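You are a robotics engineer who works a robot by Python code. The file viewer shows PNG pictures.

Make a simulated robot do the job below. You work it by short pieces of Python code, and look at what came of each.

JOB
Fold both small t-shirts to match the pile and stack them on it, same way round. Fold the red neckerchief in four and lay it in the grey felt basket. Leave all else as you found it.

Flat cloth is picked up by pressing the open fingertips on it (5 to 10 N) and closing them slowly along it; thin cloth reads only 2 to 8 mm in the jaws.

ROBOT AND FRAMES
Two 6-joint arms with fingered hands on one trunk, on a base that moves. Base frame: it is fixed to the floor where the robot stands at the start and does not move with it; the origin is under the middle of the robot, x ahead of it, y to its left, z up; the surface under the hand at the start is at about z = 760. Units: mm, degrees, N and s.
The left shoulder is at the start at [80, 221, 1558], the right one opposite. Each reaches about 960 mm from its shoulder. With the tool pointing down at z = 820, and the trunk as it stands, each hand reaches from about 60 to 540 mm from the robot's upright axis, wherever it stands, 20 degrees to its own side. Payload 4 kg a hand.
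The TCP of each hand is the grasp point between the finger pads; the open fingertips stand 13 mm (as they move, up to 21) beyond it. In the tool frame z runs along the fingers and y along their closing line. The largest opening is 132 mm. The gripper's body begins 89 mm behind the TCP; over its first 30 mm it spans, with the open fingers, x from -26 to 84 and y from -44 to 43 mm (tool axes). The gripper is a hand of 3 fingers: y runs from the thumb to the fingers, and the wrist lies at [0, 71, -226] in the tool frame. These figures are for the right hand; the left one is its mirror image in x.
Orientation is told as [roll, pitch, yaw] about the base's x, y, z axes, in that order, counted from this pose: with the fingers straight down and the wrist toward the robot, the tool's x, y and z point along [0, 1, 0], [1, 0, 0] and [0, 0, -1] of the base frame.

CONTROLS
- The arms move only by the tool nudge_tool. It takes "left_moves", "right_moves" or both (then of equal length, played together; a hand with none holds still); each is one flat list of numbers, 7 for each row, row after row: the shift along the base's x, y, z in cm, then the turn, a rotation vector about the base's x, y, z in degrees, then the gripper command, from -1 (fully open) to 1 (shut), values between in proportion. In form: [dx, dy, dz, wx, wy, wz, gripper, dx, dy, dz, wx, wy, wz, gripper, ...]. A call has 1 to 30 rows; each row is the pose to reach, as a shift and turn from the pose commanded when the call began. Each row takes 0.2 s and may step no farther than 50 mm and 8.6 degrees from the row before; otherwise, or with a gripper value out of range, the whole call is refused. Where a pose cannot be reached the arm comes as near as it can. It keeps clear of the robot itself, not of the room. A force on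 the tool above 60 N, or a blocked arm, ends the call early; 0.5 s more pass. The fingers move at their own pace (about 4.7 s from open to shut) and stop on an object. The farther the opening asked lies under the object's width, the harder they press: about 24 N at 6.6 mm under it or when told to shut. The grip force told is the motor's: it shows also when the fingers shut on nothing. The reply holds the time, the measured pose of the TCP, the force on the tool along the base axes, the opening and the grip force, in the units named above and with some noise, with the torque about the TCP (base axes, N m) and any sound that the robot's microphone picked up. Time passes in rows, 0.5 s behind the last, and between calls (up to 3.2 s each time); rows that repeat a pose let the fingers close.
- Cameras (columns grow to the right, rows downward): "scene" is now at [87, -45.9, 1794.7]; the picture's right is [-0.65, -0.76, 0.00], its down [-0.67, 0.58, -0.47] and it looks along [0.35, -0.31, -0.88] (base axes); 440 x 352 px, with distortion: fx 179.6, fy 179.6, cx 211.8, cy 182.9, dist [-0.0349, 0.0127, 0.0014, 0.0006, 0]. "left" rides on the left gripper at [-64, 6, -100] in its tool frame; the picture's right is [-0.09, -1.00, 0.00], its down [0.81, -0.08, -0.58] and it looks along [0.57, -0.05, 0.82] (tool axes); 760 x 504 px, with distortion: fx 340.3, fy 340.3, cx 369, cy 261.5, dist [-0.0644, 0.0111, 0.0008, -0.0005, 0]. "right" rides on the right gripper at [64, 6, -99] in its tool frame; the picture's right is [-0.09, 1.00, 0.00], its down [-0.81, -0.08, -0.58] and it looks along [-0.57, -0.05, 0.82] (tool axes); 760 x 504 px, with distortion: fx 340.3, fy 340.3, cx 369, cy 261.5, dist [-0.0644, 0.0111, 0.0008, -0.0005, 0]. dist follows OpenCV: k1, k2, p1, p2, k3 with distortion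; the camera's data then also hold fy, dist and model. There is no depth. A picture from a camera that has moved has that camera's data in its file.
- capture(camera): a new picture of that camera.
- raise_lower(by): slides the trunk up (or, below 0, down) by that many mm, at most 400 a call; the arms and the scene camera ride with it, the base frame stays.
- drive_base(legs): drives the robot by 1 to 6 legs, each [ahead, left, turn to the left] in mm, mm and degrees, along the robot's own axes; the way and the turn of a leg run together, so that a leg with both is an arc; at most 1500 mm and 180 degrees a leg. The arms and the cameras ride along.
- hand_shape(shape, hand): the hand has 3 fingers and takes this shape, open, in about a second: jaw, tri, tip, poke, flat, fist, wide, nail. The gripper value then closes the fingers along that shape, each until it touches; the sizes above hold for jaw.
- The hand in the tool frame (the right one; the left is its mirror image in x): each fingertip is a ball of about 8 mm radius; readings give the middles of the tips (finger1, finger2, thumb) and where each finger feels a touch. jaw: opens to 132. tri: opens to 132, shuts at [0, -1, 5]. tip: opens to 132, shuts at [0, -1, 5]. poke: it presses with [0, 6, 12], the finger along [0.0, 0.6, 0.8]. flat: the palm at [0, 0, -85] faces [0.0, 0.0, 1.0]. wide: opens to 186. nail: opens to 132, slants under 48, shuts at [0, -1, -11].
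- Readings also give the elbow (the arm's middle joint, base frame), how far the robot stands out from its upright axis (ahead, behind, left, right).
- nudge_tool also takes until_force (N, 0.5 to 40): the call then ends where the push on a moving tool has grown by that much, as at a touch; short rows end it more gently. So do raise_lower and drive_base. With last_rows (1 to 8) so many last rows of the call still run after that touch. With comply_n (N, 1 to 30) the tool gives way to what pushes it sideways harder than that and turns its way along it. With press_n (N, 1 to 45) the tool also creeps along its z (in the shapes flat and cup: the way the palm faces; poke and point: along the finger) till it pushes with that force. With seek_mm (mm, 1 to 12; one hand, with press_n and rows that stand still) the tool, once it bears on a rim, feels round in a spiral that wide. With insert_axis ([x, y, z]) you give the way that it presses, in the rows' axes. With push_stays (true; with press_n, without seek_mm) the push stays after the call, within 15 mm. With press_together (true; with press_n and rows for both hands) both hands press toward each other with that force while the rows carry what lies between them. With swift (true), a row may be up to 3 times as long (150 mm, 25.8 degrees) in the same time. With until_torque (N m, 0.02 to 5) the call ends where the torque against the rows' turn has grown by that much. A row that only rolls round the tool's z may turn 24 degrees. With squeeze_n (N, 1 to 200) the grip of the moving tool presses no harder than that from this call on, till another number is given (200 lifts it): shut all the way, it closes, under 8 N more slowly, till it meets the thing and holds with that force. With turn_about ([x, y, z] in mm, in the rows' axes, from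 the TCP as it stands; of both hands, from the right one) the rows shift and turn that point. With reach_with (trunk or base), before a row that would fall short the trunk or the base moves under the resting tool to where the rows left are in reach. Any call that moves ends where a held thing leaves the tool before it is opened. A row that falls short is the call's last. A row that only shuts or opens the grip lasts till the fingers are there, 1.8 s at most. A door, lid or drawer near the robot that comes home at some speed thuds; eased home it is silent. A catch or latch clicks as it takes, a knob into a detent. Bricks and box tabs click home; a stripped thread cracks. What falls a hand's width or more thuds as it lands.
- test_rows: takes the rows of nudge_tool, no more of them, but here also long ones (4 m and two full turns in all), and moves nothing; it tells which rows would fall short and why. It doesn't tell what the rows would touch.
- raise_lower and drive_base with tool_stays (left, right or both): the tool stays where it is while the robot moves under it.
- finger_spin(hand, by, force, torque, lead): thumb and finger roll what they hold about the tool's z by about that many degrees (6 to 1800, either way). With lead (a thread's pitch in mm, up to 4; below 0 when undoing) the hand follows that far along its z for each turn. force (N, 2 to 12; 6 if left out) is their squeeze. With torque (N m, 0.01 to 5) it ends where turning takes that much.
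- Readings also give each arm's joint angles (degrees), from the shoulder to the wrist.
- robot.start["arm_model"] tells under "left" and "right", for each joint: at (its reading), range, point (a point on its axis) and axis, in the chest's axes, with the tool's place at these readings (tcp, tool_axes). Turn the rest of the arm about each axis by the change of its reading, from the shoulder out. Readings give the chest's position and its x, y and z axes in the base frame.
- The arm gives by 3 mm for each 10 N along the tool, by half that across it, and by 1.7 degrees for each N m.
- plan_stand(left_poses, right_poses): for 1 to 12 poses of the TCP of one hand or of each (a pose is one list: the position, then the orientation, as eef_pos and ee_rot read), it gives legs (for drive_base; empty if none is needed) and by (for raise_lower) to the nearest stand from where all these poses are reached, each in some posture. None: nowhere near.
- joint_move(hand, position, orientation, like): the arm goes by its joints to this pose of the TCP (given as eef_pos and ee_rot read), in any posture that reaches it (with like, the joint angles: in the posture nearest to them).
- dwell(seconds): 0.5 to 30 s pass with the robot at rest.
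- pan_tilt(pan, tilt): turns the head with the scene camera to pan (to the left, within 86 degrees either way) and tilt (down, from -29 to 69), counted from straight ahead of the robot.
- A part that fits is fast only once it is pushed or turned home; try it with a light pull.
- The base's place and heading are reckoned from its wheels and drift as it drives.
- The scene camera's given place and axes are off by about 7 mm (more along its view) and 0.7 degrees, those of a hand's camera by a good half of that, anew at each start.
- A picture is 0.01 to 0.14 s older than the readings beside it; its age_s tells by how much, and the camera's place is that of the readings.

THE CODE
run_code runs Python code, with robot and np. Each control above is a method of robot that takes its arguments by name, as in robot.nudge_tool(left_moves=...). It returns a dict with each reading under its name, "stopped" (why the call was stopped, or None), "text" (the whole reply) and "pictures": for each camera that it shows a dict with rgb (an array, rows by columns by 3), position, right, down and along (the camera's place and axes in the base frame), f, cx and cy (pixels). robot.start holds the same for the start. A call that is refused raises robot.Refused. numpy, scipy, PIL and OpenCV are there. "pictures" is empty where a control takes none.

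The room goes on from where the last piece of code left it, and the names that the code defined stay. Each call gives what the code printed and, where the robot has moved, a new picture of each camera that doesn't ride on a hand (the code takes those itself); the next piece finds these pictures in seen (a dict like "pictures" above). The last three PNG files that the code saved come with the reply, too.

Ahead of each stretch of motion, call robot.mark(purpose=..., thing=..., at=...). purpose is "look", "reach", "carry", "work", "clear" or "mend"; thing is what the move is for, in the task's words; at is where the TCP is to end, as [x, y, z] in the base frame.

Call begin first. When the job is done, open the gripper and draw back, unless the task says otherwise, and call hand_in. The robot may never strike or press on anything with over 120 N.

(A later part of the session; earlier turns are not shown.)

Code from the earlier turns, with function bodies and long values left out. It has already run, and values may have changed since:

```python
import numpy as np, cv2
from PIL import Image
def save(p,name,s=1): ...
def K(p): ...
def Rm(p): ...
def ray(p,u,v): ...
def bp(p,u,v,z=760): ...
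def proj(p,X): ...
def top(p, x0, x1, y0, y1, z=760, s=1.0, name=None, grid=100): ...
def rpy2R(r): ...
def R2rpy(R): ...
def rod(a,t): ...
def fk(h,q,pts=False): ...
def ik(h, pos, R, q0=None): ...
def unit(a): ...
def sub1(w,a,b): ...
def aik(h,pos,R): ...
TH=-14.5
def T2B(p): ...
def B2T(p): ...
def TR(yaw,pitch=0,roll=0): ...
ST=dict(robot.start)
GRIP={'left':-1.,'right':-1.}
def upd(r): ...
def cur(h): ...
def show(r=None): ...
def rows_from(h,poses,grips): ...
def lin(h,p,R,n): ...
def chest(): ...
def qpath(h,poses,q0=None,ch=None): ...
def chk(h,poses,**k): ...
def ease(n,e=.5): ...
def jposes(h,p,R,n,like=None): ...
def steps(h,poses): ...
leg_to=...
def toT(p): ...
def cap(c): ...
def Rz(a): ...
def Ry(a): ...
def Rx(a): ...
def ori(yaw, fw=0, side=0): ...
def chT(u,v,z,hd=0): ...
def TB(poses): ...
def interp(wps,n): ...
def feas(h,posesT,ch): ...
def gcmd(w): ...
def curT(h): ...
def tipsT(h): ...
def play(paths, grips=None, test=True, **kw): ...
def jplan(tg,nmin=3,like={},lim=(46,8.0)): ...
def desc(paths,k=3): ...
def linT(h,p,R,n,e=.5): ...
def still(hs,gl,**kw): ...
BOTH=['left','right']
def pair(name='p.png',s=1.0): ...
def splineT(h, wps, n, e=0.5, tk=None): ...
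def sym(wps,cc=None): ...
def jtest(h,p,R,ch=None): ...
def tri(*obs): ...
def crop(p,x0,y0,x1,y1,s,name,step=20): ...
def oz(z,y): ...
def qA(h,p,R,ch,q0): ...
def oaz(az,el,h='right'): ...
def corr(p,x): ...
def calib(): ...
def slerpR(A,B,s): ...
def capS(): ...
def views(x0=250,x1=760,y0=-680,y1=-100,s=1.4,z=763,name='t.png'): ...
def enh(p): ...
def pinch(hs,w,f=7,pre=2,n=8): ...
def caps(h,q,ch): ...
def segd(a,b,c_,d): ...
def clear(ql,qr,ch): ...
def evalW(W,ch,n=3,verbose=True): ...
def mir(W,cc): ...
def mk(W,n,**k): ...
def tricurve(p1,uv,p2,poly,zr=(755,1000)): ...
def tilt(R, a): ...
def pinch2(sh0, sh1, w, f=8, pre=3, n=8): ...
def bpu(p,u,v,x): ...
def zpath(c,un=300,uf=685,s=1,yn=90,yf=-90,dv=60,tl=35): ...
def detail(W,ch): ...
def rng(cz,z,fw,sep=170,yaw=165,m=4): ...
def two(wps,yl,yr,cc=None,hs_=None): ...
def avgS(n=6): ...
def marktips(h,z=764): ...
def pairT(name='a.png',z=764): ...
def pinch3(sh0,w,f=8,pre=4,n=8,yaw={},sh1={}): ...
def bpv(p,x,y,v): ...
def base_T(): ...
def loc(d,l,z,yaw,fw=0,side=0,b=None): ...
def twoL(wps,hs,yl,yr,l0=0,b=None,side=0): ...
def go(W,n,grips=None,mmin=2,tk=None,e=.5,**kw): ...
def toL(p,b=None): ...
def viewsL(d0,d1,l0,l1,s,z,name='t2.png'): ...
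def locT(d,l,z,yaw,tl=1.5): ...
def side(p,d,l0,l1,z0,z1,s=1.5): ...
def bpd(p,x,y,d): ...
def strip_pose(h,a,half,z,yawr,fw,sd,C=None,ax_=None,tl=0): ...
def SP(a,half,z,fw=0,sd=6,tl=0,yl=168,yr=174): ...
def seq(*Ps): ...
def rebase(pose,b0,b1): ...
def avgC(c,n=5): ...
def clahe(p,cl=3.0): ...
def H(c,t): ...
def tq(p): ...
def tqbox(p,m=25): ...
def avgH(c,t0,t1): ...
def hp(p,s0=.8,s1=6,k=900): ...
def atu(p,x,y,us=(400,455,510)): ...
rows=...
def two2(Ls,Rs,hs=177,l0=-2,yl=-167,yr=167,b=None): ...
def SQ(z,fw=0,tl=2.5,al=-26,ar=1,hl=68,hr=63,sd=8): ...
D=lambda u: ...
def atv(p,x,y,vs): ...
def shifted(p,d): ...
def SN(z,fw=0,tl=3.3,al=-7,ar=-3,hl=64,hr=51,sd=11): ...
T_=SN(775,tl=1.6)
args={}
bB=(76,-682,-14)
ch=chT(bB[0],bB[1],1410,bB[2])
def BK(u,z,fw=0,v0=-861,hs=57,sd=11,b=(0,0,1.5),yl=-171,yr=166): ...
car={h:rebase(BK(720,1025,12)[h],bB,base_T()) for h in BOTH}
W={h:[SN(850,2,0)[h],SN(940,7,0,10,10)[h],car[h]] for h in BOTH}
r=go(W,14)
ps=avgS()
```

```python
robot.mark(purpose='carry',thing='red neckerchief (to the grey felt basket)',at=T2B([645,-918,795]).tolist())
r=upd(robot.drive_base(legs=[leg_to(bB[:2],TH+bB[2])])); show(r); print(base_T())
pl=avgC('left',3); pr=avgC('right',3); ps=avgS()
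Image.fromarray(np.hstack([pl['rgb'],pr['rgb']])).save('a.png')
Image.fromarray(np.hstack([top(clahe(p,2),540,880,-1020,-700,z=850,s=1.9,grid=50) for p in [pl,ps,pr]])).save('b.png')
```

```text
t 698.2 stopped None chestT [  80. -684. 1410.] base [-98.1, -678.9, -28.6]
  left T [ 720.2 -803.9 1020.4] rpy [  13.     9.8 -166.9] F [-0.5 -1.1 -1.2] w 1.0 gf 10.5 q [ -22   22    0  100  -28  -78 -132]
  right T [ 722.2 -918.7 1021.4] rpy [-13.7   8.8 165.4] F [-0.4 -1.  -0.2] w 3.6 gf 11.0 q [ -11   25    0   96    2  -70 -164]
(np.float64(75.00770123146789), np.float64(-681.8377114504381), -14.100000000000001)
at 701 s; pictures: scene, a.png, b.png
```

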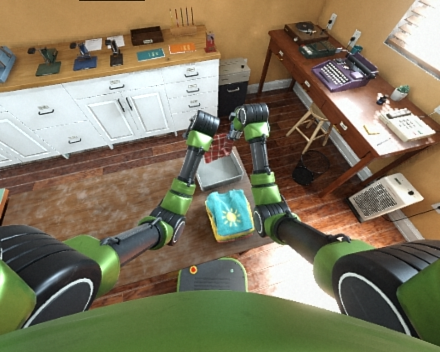

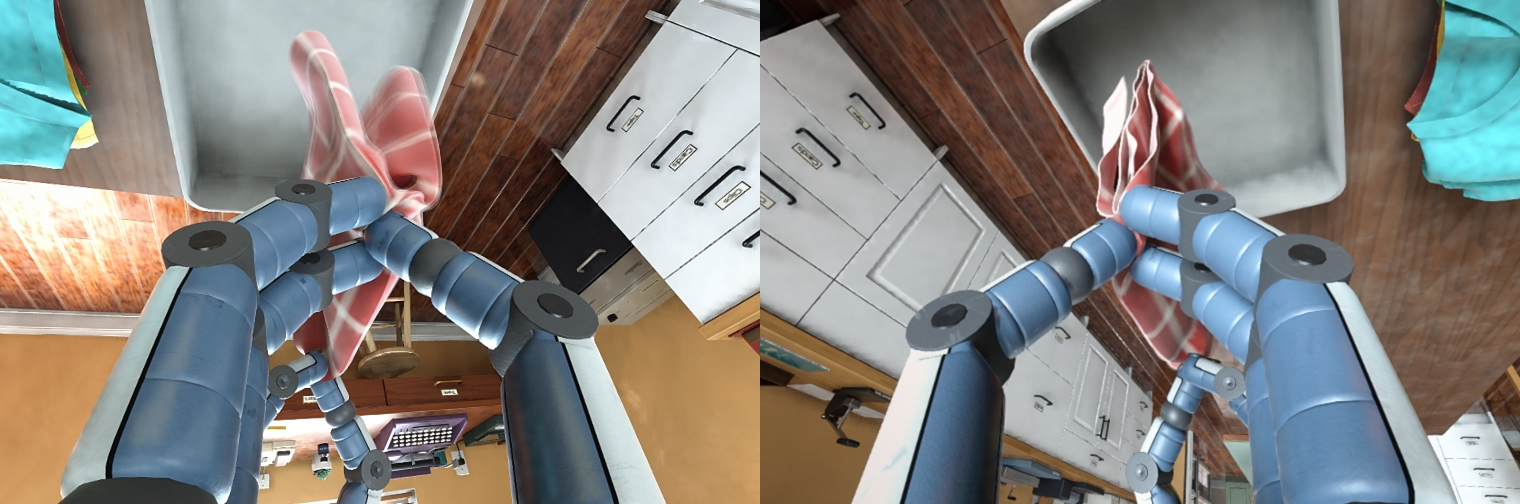

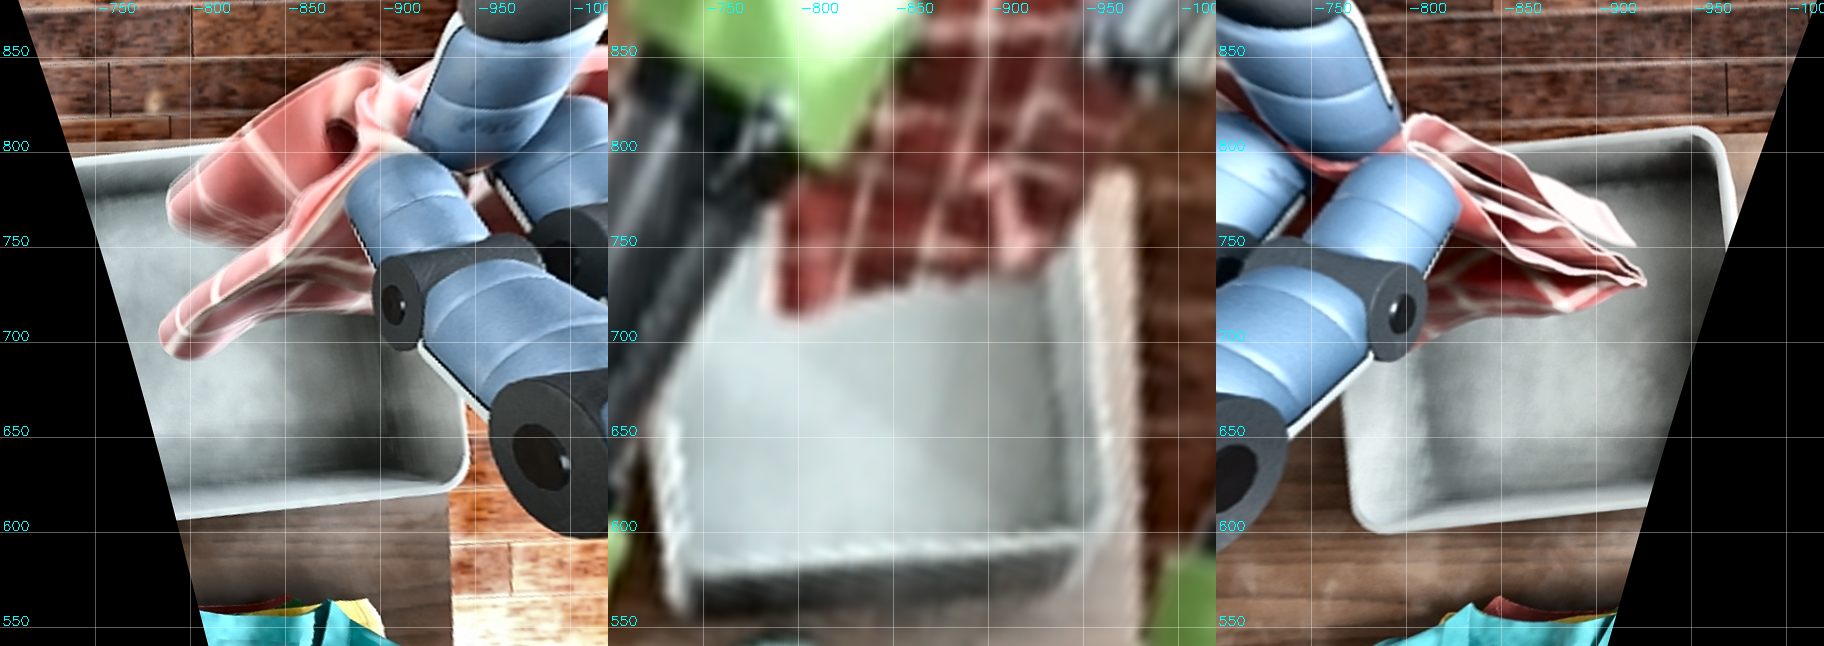

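```python
import inspect
print(curT('left'),curT('right'),base_T(),chest())
pair('a.png')
```

```text
(array([ 720.21550151, -803.87784606, 1020.4       ]), array([[ 0.18354987, -0.95976361,  0.21251648],
       [-0.95769123, -0.22334399, -0.18150747],
       [ 0.22166855, -0.1702095 , -0.96015196]])) (array([ 722.2365912 , -918.73012159, 1021.4       ]), array([[-0.20983487, -0.95631767,  0.2035334 ],
       [-0.94931019,  0.24910209,  0.19172456],
       [-0.23405018, -0.15298584, -0.96011241]])) (np.float64(75.00770123146789), np.float64(-681.8377114504381), -14.100000000000001) (array([ -94.2, -682.4, 1409.6]), array([[ 8.779e-01,  4.789e-01,  2.500e-03],
       [-4.789e-01,  8.779e-01, -1.800e-03],
       [-3.100e-03,  3.000e-04,  1.000e+00]]))
at 703 s; pictures: a.png
```

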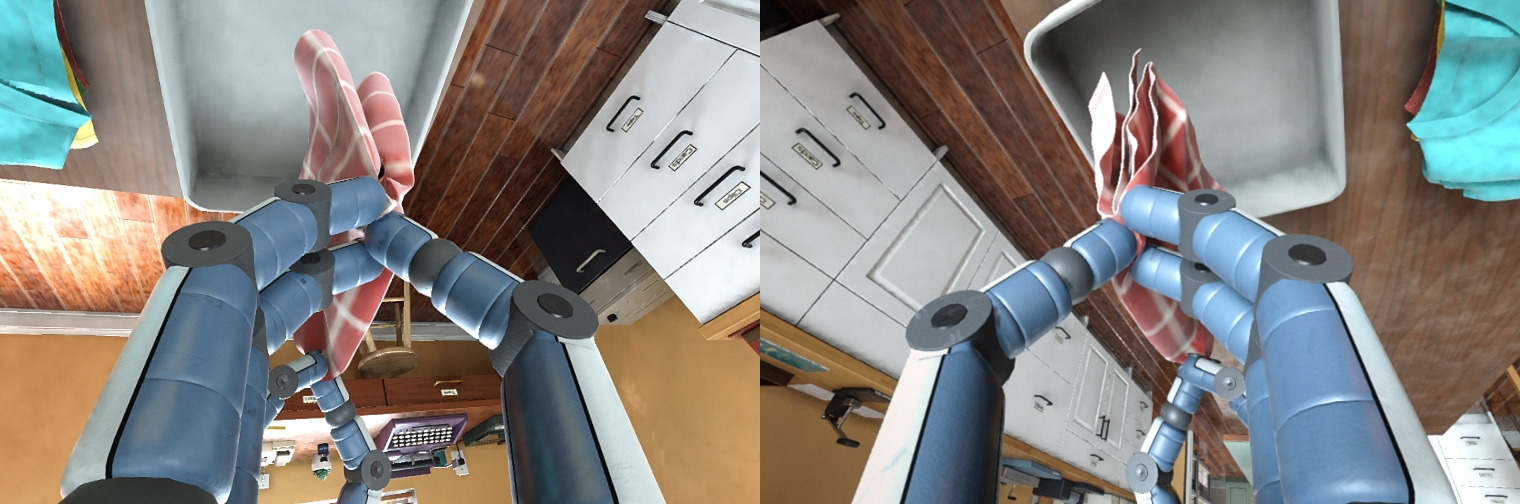

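```python
pL=avgC('left',5); pR=avgC('right',5); pS=avgS(8)
print(type(pS), pS.keys() if isinstance(pS,dict) else None)
print(pS['position'],pL['position'],pR['position'])
im=Image.fromarray(pS['rgb']).resize((1760,1408),Image.LANCZOS); im.save('s.png')
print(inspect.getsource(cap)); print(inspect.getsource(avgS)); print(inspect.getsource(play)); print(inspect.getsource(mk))
```

```text
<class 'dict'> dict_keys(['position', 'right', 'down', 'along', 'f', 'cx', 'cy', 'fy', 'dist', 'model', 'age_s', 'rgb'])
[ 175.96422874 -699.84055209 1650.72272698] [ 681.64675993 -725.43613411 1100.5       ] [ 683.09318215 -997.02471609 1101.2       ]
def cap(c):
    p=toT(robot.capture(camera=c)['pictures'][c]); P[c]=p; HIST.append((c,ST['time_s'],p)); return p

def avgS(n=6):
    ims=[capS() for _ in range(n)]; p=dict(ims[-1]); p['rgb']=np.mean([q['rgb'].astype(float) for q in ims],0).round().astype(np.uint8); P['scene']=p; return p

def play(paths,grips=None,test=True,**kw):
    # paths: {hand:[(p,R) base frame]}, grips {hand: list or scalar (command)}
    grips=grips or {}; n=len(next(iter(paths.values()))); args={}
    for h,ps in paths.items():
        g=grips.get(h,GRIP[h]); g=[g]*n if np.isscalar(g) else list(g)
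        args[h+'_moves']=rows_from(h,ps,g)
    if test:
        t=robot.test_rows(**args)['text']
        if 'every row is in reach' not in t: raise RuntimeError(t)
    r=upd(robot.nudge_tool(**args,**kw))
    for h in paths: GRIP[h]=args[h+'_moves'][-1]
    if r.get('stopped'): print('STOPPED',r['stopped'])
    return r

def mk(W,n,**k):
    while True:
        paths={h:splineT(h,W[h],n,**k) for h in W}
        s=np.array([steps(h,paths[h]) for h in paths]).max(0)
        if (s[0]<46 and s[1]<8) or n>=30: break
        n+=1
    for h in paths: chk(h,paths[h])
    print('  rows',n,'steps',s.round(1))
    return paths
at 703 s; pictures: s.png
```

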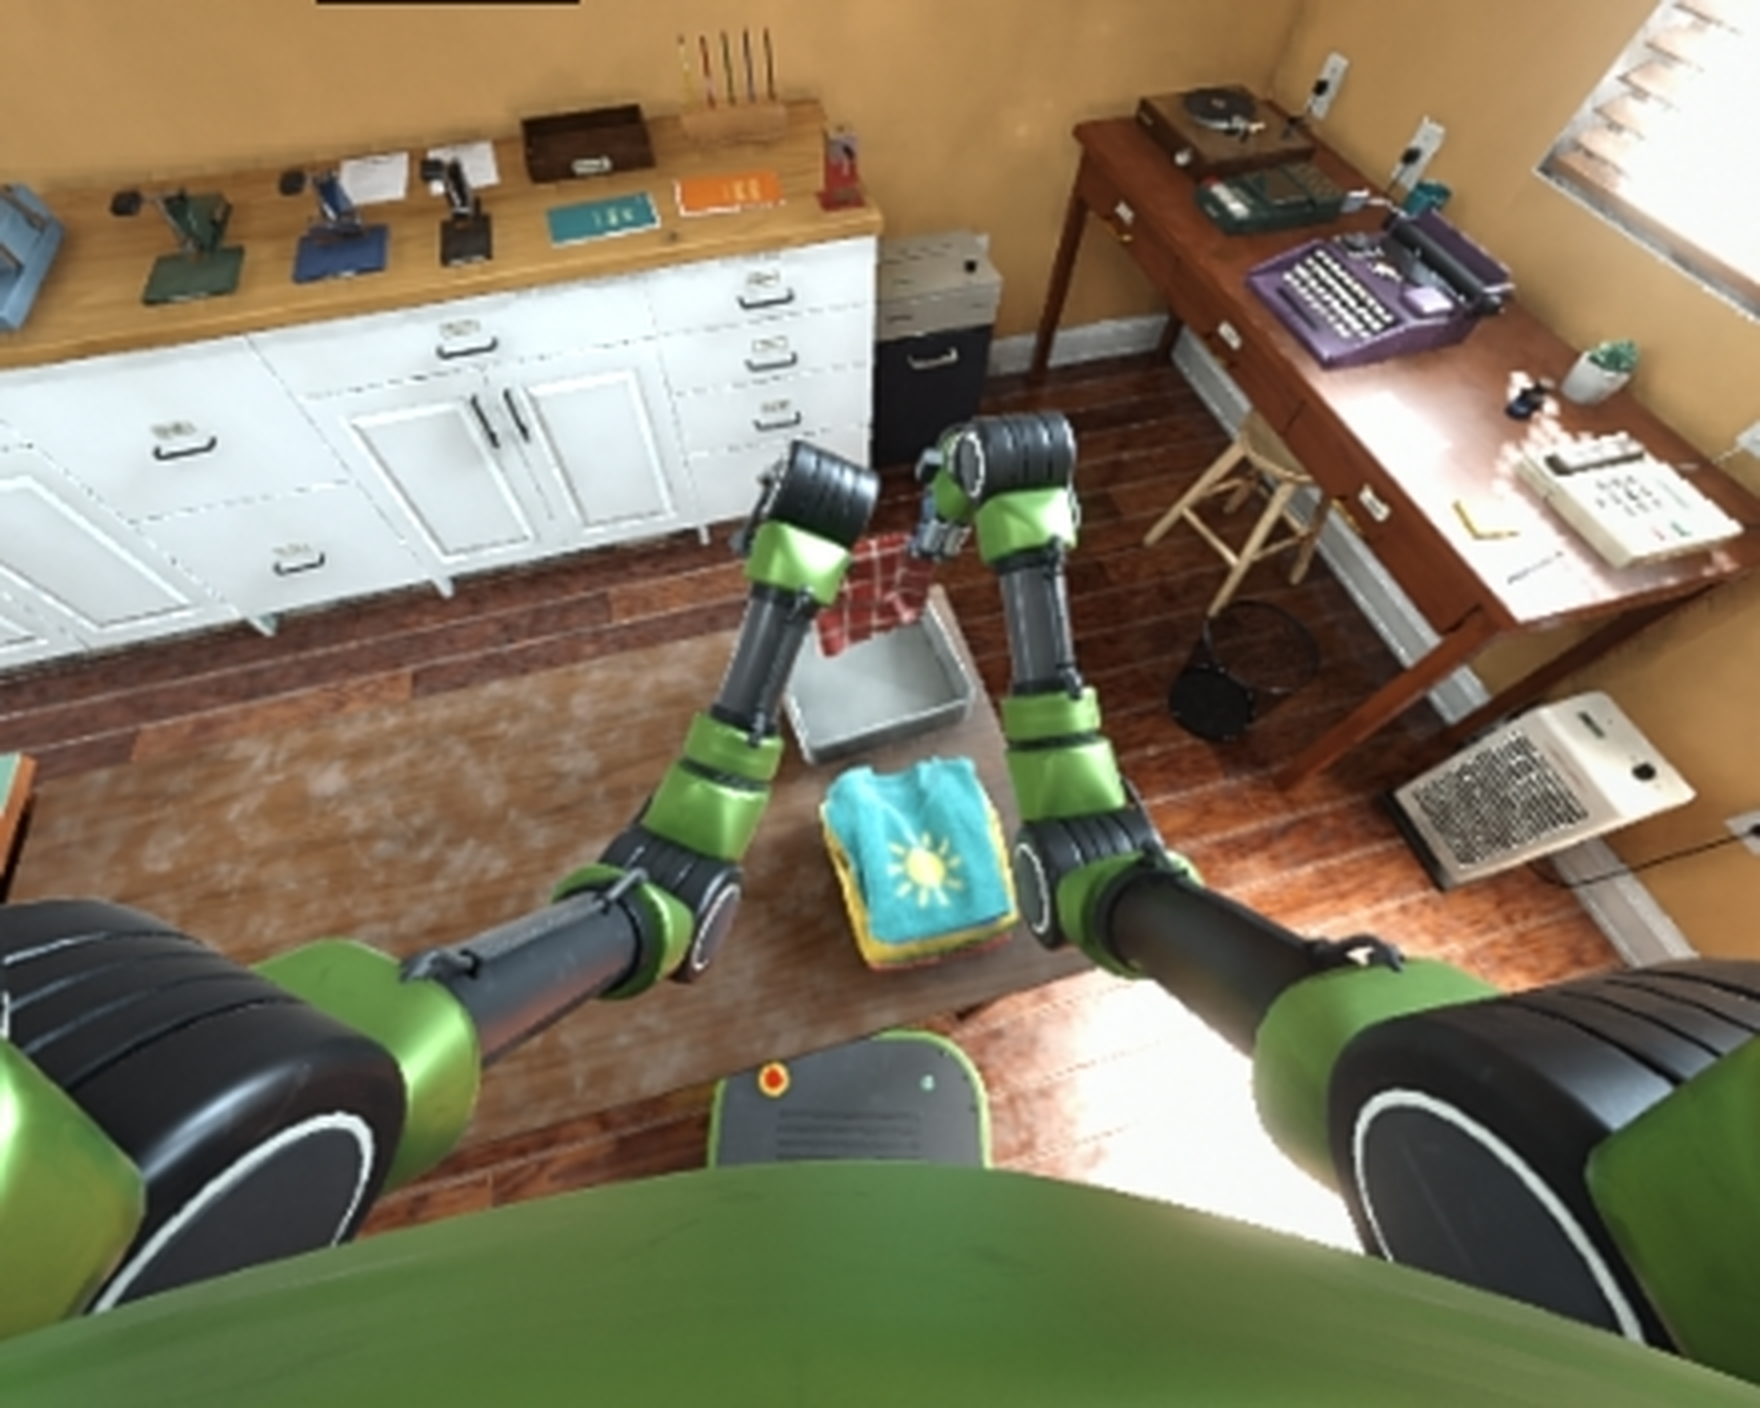

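```python
im=Image.fromarray(pS['rgb'][130:210,180:260]).resize((960,960),Image.BICUBIC); im.save('s.png')
print('NR',tri((pL,190,203),(pS,241.5,174.5)))
print('NL',tri((pR,581,190),(pS,201.5,187.5)))
print('FR',tri((pR,268,40),(pS,231,151.5)))
for z in (820,835,850):
    a=top(pL,520,880,-1040,-680,z=z,s=1.7,grid=50); b=top(pR,520,880,-1040,-680,z=z,s=1.7,grid=50); c=top(pS,520,880,-1040,-680,z=z,s=1.7,grid=50)
    if z==820: rows=[]
    rows.append(np.hstack([a,b,c]))
Image.fromarray(np.vstack(rows)).save('t.png')
```

```text
NR (array([ 618. , -965.9,  816.8]), [2.6, 2.6])
NL (array([ 591.7, -741.9,  808.4]), [5.0, 5.0])
FR (array([ 825. , -961. ,  775.6]), [15.9, 15.9])
at 703 s; pictures: s.png, t.png
```

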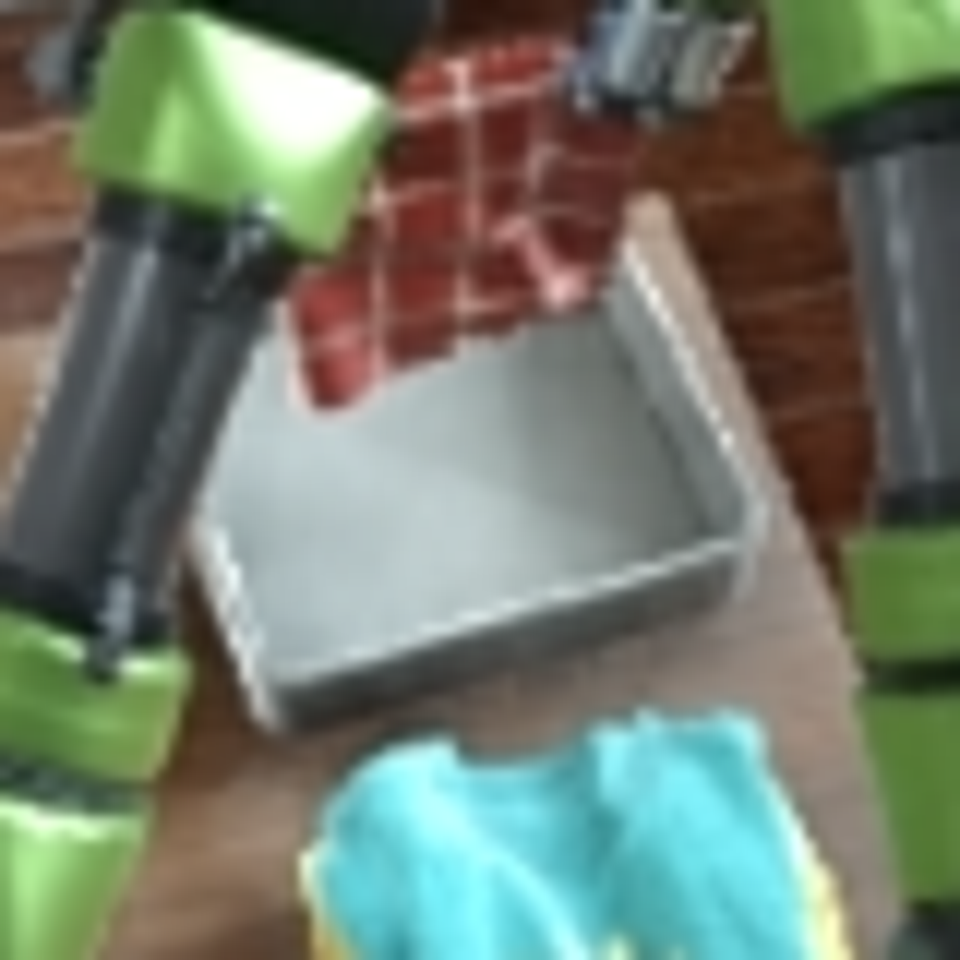

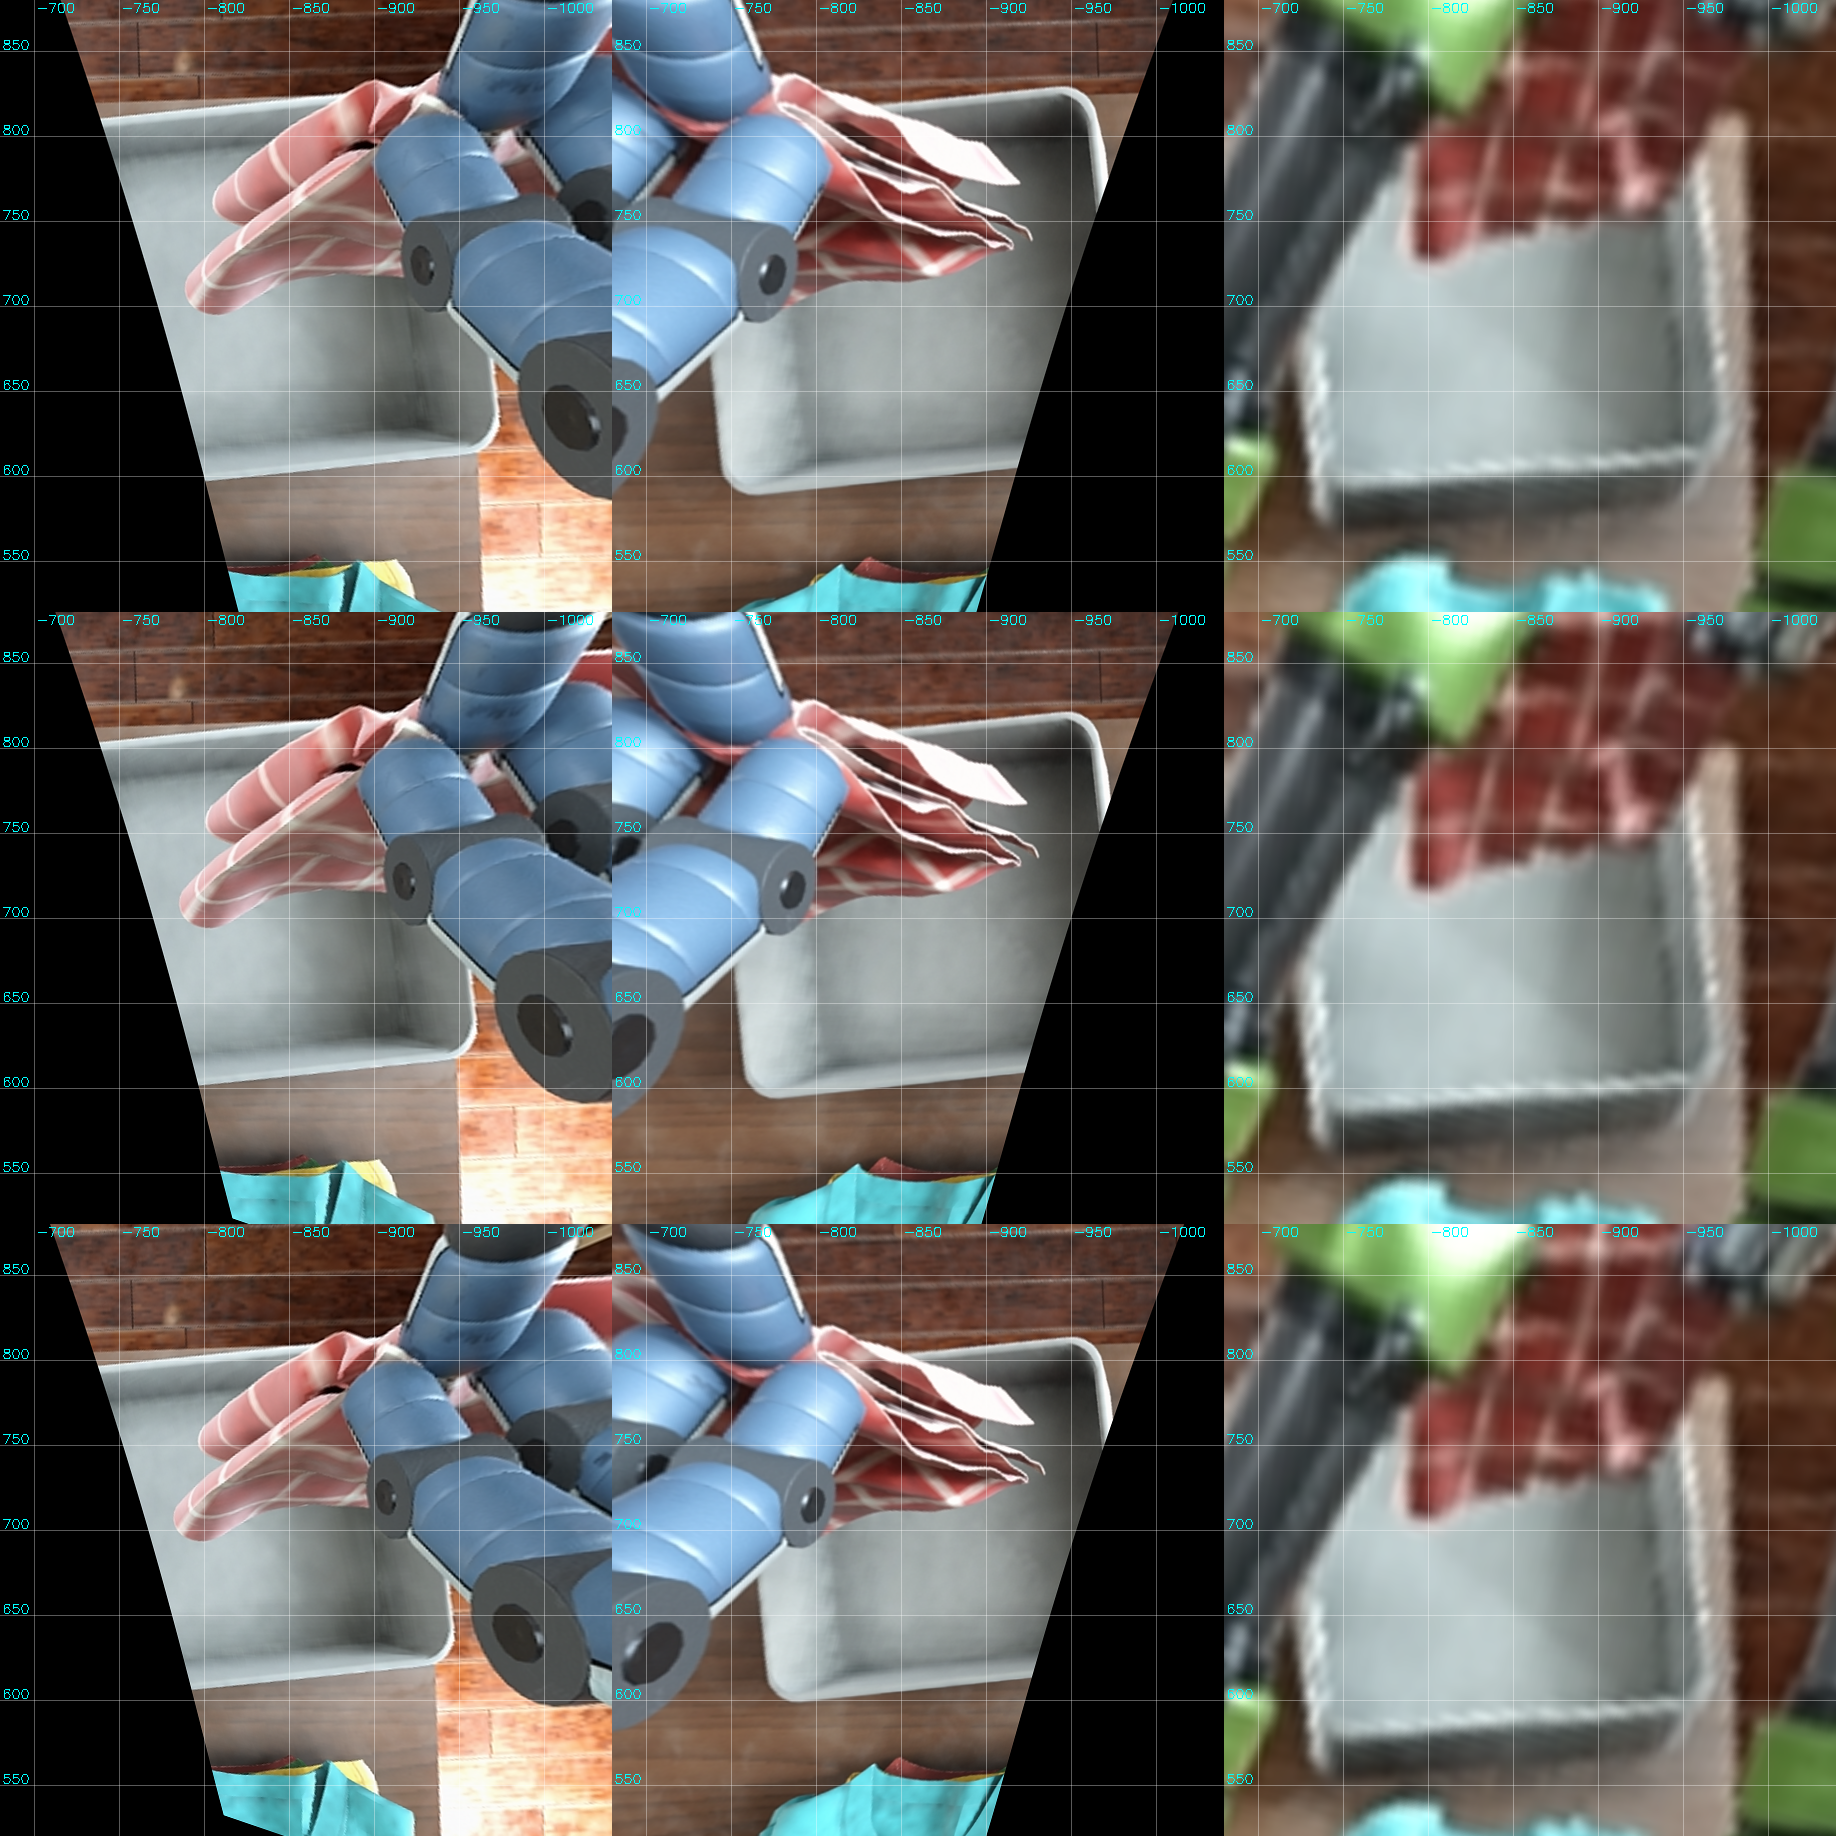

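```python
p,R=curT('left')
def tool_bp(pc,p,R,x,y,xt):
    d=R.T@ray(pc,x,y); o=R.T@(np.array(pc['position'])-p); t=(xt-o[0])/d[0]; return (o+t*d).round(0)
for nm,(x,y,xt) in {'k1':(301,189,-22),'k1o':(274,190,-22),'k2':(206,240,-24),'k2o':(162,245,-24),'tip':(385,200,-12),'thk1':(436,255,-10),'thk2':(553,308,-13),'thk2o':(598,318,-13),'prox':(70,500,-12)}.items():
    print(nm,tool_bp(pL,p,R,x,y,xt))
ch=chest()
for yl,yr in ((-171,160),(-171,166),(-175,163),(-175,170)):
    for P_ in ((792,965,28),(795,905,28),(730,868,22),(690,830,16),(655,793,10),(655,793,18)):
        W=BK(P_[0],P_[1],P_[2],v0=-858,b=(0,0,5),yl=yl,yr=yr)
        print(yl,yr,P_,evalW({h:[W[h],W[h]] for h in W},ch,n=1),[W[h][0].round() for h in W] if yl==-171 and yr==160 else '')
print(ST.get('left_joints') or [k for k in ST])
```

```text
k1 [-22.  22.  -4.]
k1o [-22.  30.  -6.]
k2 [-24.  37. -38.]
k2o [-24.  45. -41.]
tip [-12.  -5.  15.]
thk1 [-10. -19. -16.]
thk2 [-13. -44. -40.]
thk2o [-13. -54. -42.]
prox [-12.  40. -83.]
-171 160 (792, 965, 28) ({'left': 58, 'right': 18}, 1) [array([ 787., -794.,  965.]), array([ 797., -908.,  965.])]
-171 160 (795, 905, 28) ({'left': 64, 'right': 19}, 5) [array([ 790., -794.,  905.]), array([ 800., -907.,  905.])]
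-171 160 (730, 868, 22) ({'left': 60, 'right': 14}, 11) [array([ 725., -799.,  868.]), array([ 735., -913.,  868.])]
-171 160 (690, 830, 16) ({'left': 59, 'right': 11}, 17) [array([ 685., -803.,  830.]), array([ 695., -917.,  830.])]
-171 160 (655, 793, 10) ({'left': 59, 'right': 9}, 22) [array([ 650., -806.,  793.]), array([ 660., -920.,  793.])]
-171 160 (655, 793, 18) ({'left': 60, 'right': 11}, 19) [array([ 650., -806.,  793.]), array([ 660., -920.,  793.])]
-171 166 (792, 965, 28) ({'left': 58, 'right': 7}, 8) 
-171 166 (795, 905, 28) ({'left': 64, 'right': 6}, 12) 
-171 166 (730, 868, 22) ({'left': 60, 'right': 3}, 18) 
-171 166 (690, 830, 16) ({'left': 59, 'right': 0}, 24) 
-171 166 (655, 793, 10) ({'left': 59, 'right': -2}, 29) 
-171 166 (655, 793, 18) ({'left': 60, 'right': -2}, 27) 
-175 163 (792, 965, 28) ({'left': 55, 'right': 13}, 9) 
-175 163 (795, 905, 28) ({'left': 65, 'right': 13}, 13) 
-175 163 (730, 868, 22) ({'left': 63, 'right': 9}, 19) 
-175 163 (690, 830, 16) ({'left': 61, 'right': 6}, 25) 
-175 163 (655, 793, 10) ({'left': 61, 'right': 4}, 30) 
-175 163 (655, 793, 18) ({'left': 63, 'right': 4}, 28) 
-175 170 (792, 965, 28) ({'left': 55, 'right': 0}, 17) 
-175 170 (795, 905, 28) ({'left': 65, 'right': -3}, 21) 
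-175 170 (730, 868, 22) ({'left': 63, 'right': -5}, 27) 
-175 170 (690, 830, 16) ({'left': 61, 'right': -7}, 33) 
-175 170 (655, 793, 10) ({'left': 61, 'right': -50}, 38) 
-175 170 (655, 793, 18) ({'left': 63, 'right': -50}, 37) 
['stopped', 'text', 'time_s', 'left_eef_pos', 'left_ee_rot', 'left_contact_force', 'left_wrist_torque', 'left_width', 'left_finger_force', 'left_shape', 'left_fingertips', 'left_joint angles', 'left_elbow', 'right_eef_pos', 'right_ee_rot', 'right_contact_force', 'right_wrist_torque', 'right_width', 'right_finger_force', 'right_shape', 'right_fingertips', 'right_joint angles', 'right_elbow', 'trunk travel left (down, up)', 'robot x, y, heading', 'stands out', 'chest position', 'chest axes', 'head pan, tilt', 'pictures', 'arm_model', "left joints allow a turn about the tool's z of", "right joints allow a turn about the tool's z of", 'left_mean force', 'right_mean force', 'stopped in row 13 (right hand)', 'stopped in row 9 (left hand)', 'stopped in row 3 (right hand)', 'left_still pressing with', 'left_touch', 'right hand out of reach, approached as far as the arm can', 'cut short', 'right_touch']
at 703 s; pictures: none, as the robot has not moved
```

```python
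def BQ(u,z,fw): return BK(u,z,fw,v0=-857,b=(0,0,5),yl=-178,yr=162)
W=seq(BQ(765,1000,21),BQ(795,962,28))
print(evalW(W,chest()))
print('now',evalW({h:[curT(h),curT(h)] for h in BOTH},chest(),n=1))
robot.mark(purpose='carry',thing='red neckerchief',at=T2B(list(BQ(665,795,5)['left'][0])).tolist())
r=go(W,7)
pL=avgC('left',3); pR=avgC('right',3)
Image.fromarray(np.hstack([pL['rgb'],pR['rgb']])).save('a.png')
Image.fromarray(np.hstack([top(q,600,920,-1020,-700,z=830,s=2.4,grid=50) for q in (pL,pR)])).save('t.png')
```

```text
({'left': 42, 'right': 12}, 11)
now ({'left': 37, 'right': 8}, 17)
left min margin 40 max step 5 end q [ -21.   20.    0.   85.  -45.  -52. -120.]
right min margin 8 max step 6 end q [ -12.   25.    0.   78.   -1.  -38. -158.]
  rows 7 steps [17.   3.2]
t 705.8 stopped None chestT [  80. -684. 1410.] base [-98.0, -678.8, -28.6]
  left T [ 790.1 -792.2  962.8] rpy [  13.4   27.  -167.1] F [-1.9 -1.2 -1.4] w 1.0 gf 10.7 q [ -21   20    0   86  -45  -52 -120]
  right T [ 799.4 -906.1  962.4] rpy [-20.4  22.1 160.2] F [-1.7 -1.7 -1. ] w 2.0 gf 10.5 q [ -13   25    0   79   -2  -39 -157]
at 706 s; pictures: scene, a.png, t.png
```

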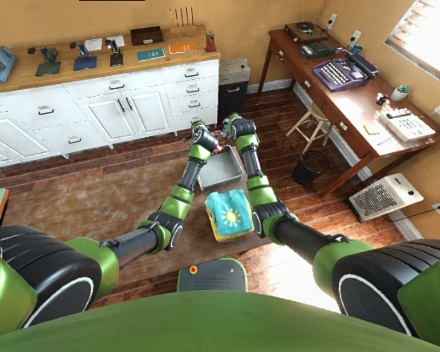

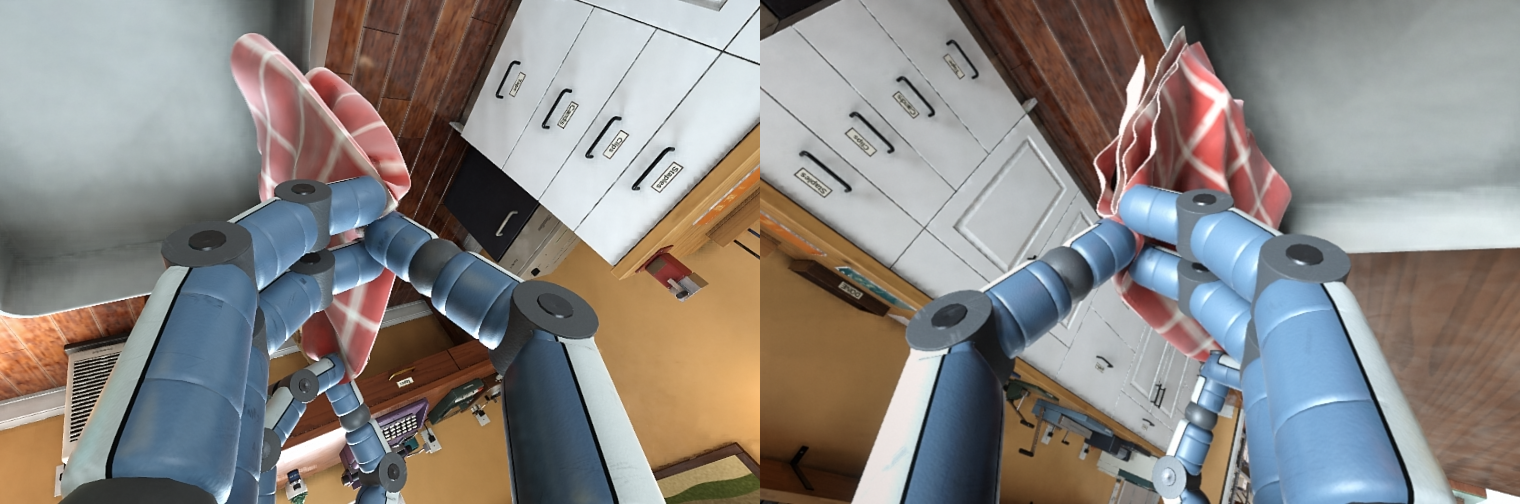

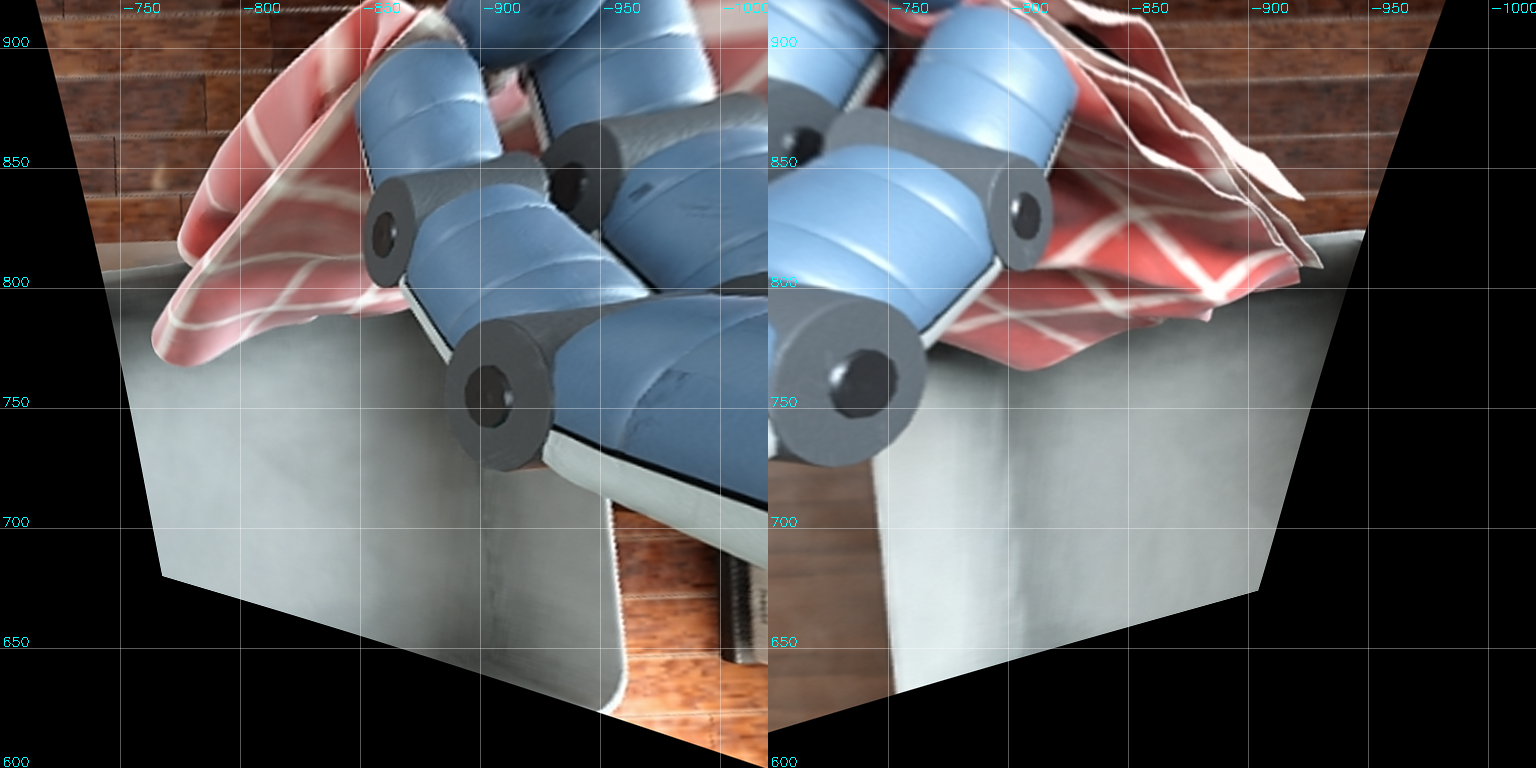

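```python
W=seq(BQ(828,960,31),BQ(843,938,33),BQ(822,915,30),BQ(765,888,23))
print(evalW(W,chest()))
paths=mk(W,14,tk=None,e=.5)
for h in paths:
    print(h,[tuple(B2T(p).round()) for p,R in paths[h]])
args={h+'_moves':rows_from(h,paths[h],[GRIP[h]]*len(paths[h])) for h in paths}
print(robot.test_rows(**args)['text'])
```

```text
({'left': 57, 'right': 12}, 9)
left min margin 53 max step 4 end q [ -22.   17.    0.   79.  -45.  -49. -114.]
right min margin 12 max step 4 end q [ -12.   22.    0.   73.    0.  -35. -160.]
  rows 14 steps [15.3  1.6]
left [(np.float64(798.0), np.float64(-792.0), np.float64(963.0)), (np.float64(807.0), np.float64(-791.0), np.float64(962.0)), (np.float64(817.0), np.float64(-790.0), np.float64(961.0)), (np.float64(826.0), np.float64(-790.0), np.float64(958.0)), (np.float64(835.0), np.float64(-789.0), np.float64(946.0)), (np.float64(836.0), np.float64(-789.0), np.float64(933.0)), (np.float64(827.0), np.float64(-790.0), np.float64(923.0)), (np.float64(815.0), np.float64(-791.0), np.float64(914.0)), (np.float64(805.0), np.float64(-791.0), np.float64(907.0)), (np.float64(794.0), np.float64(-792.0), np.float64(901.0)), (np.float64(784.0), np.float64(-793.0), np.float64(896.0)), (np.float64(775.0), np.float64(-794.0), np.float64(892.0)), (np.float64(766.0), np.float64(-795.0), np.float64(889.0)), (np.float64(760.0), np.float64(-795.0), np.float64(888.0))]
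right [(np.float64(807.0), np.float64(-905.0), np.float64(962.0)), (np.float64(817.0), np.float64(-905.0), np.float64(962.0)), (np.float64(827.0), np.float64(-904.0), np.float64(961.0)), (np.float64(836.0), np.float64(-903.0), np.float64(958.0)), (np.float64(845.0), np.float64(-902.0), np.float64(946.0)), (np.float64(846.0), np.float64(-902.0), np.float64(934.0)), (np.float64(837.0), np.float64(-903.0), np.float64(923.0)), (np.float64(825.0), np.float64(-904.0), np.float64(914.0)), (np.float64(815.0), np.float64(-905.0), np.float64(907.0)), (np.float64(804.0), np.float64(-906.0), np.float64(901.0)), (np.float64(794.0), np.float64(-907.0), np.float64(896.0)), (np.float64(785.0), np.float64(-908.0), np.float64(892.0)), (np.float64(776.0), np.float64(-908.0), np.float64(889.0)), (np.float64(770.0), np.float64(-909.0), np.float64(888.0))]
every row is in reach
left fingertips at the last pose, as now bent (base frame): [[532.0, -950.0, 879.0], [531.0, -973.0, 886.0], [540.0, -961.0, 888.0]]
right fingertips at the last pose, as now bent (base frame): [[509.0, -1079.0, 879.0], [519.0, -1058.0, 885.0], [523.0, -1076.0, 888.0]]
at 706 s; pictures: scene
```

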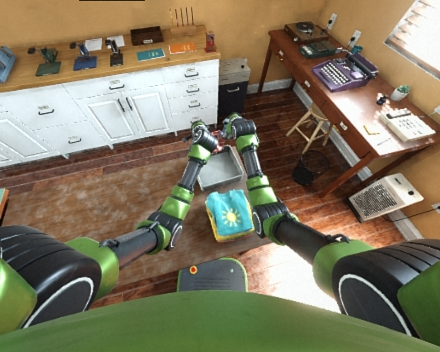

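```python
r=go(W,12)
pL=avgC('left',3); pR=avgC('right',3)
Image.fromarray(np.hstack([pL['rgb'],pR['rgb']])).save('a.png')
```

```text
left min margin 53 max step 4 end q [ -22.   17.    0.   79.  -45.  -49. -114.]
right min margin 12 max step 4 end q [ -12.   22.    0.   73.    0.  -35. -160.]
  rows 12 steps [16.8  1.9]
t 709.3 stopped None chestT [  79. -684. 1410.] base [-98.0, -678.8, -28.6]
  left T [ 759.2 -796.4  888. ] rpy [  12.6   22.2 -168.2] F [-0.7 -1.  -1.4] w 1.0 gf 10.9 q [ -22   17    0   80  -46  -50 -114]
  right T [ 769.6 -909.2  888.1] rpy [-18.5  17.9 161.7] F [-0.8 -1.8 -0.8] w 2.0 gf 10.8 q [ -12   22    0   74    0  -35 -160]
at 711 s; pictures: scene, a.png
```

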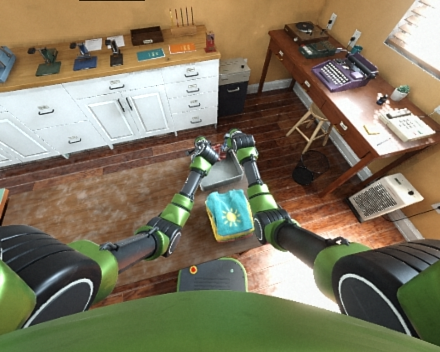

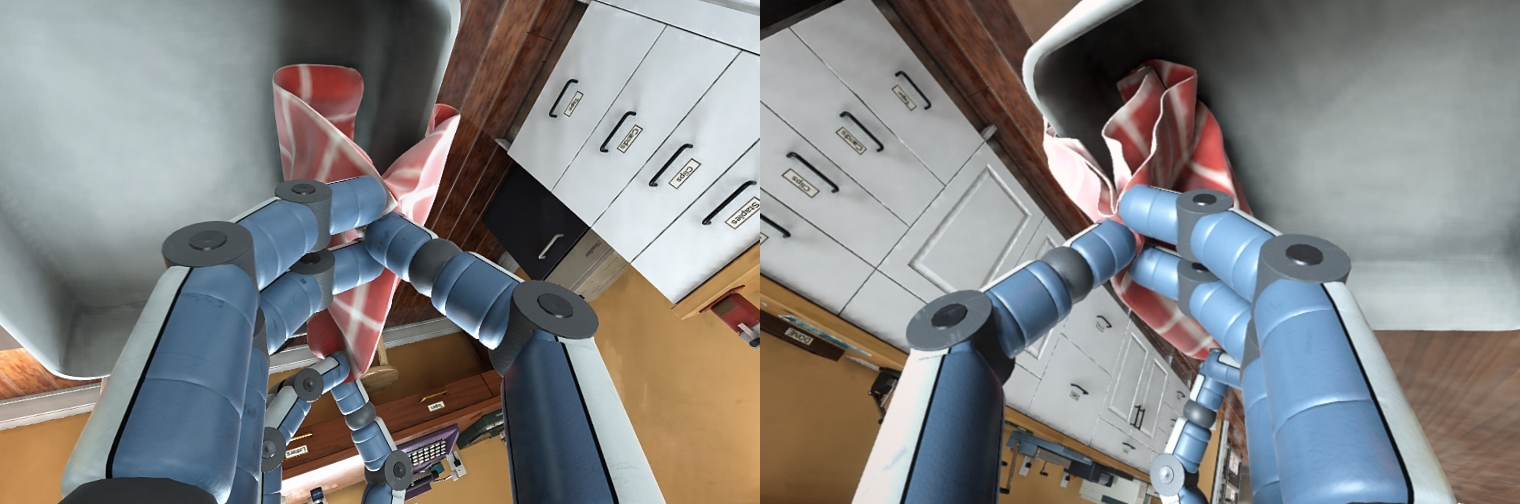

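```python
a=Image.fromarray(pL['rgb'][30:260,230:490]).resize((910,805),Image.LANCZOS); b=Image.fromarray(pR['rgb'][30:260,250:510]).resize((910,805),Image.LANCZOS)
Image.fromarray(np.hstack([np.array(a),np.array(b)])).save('a.png')
Image.fromarray(np.hstack([top(q,600,920,-1020,-700,z=768,s=2.4,grid=50) for q in (pL,pR)])).save('t.png')
```

```text
at 711 s; pictures: a.png, t.png
```

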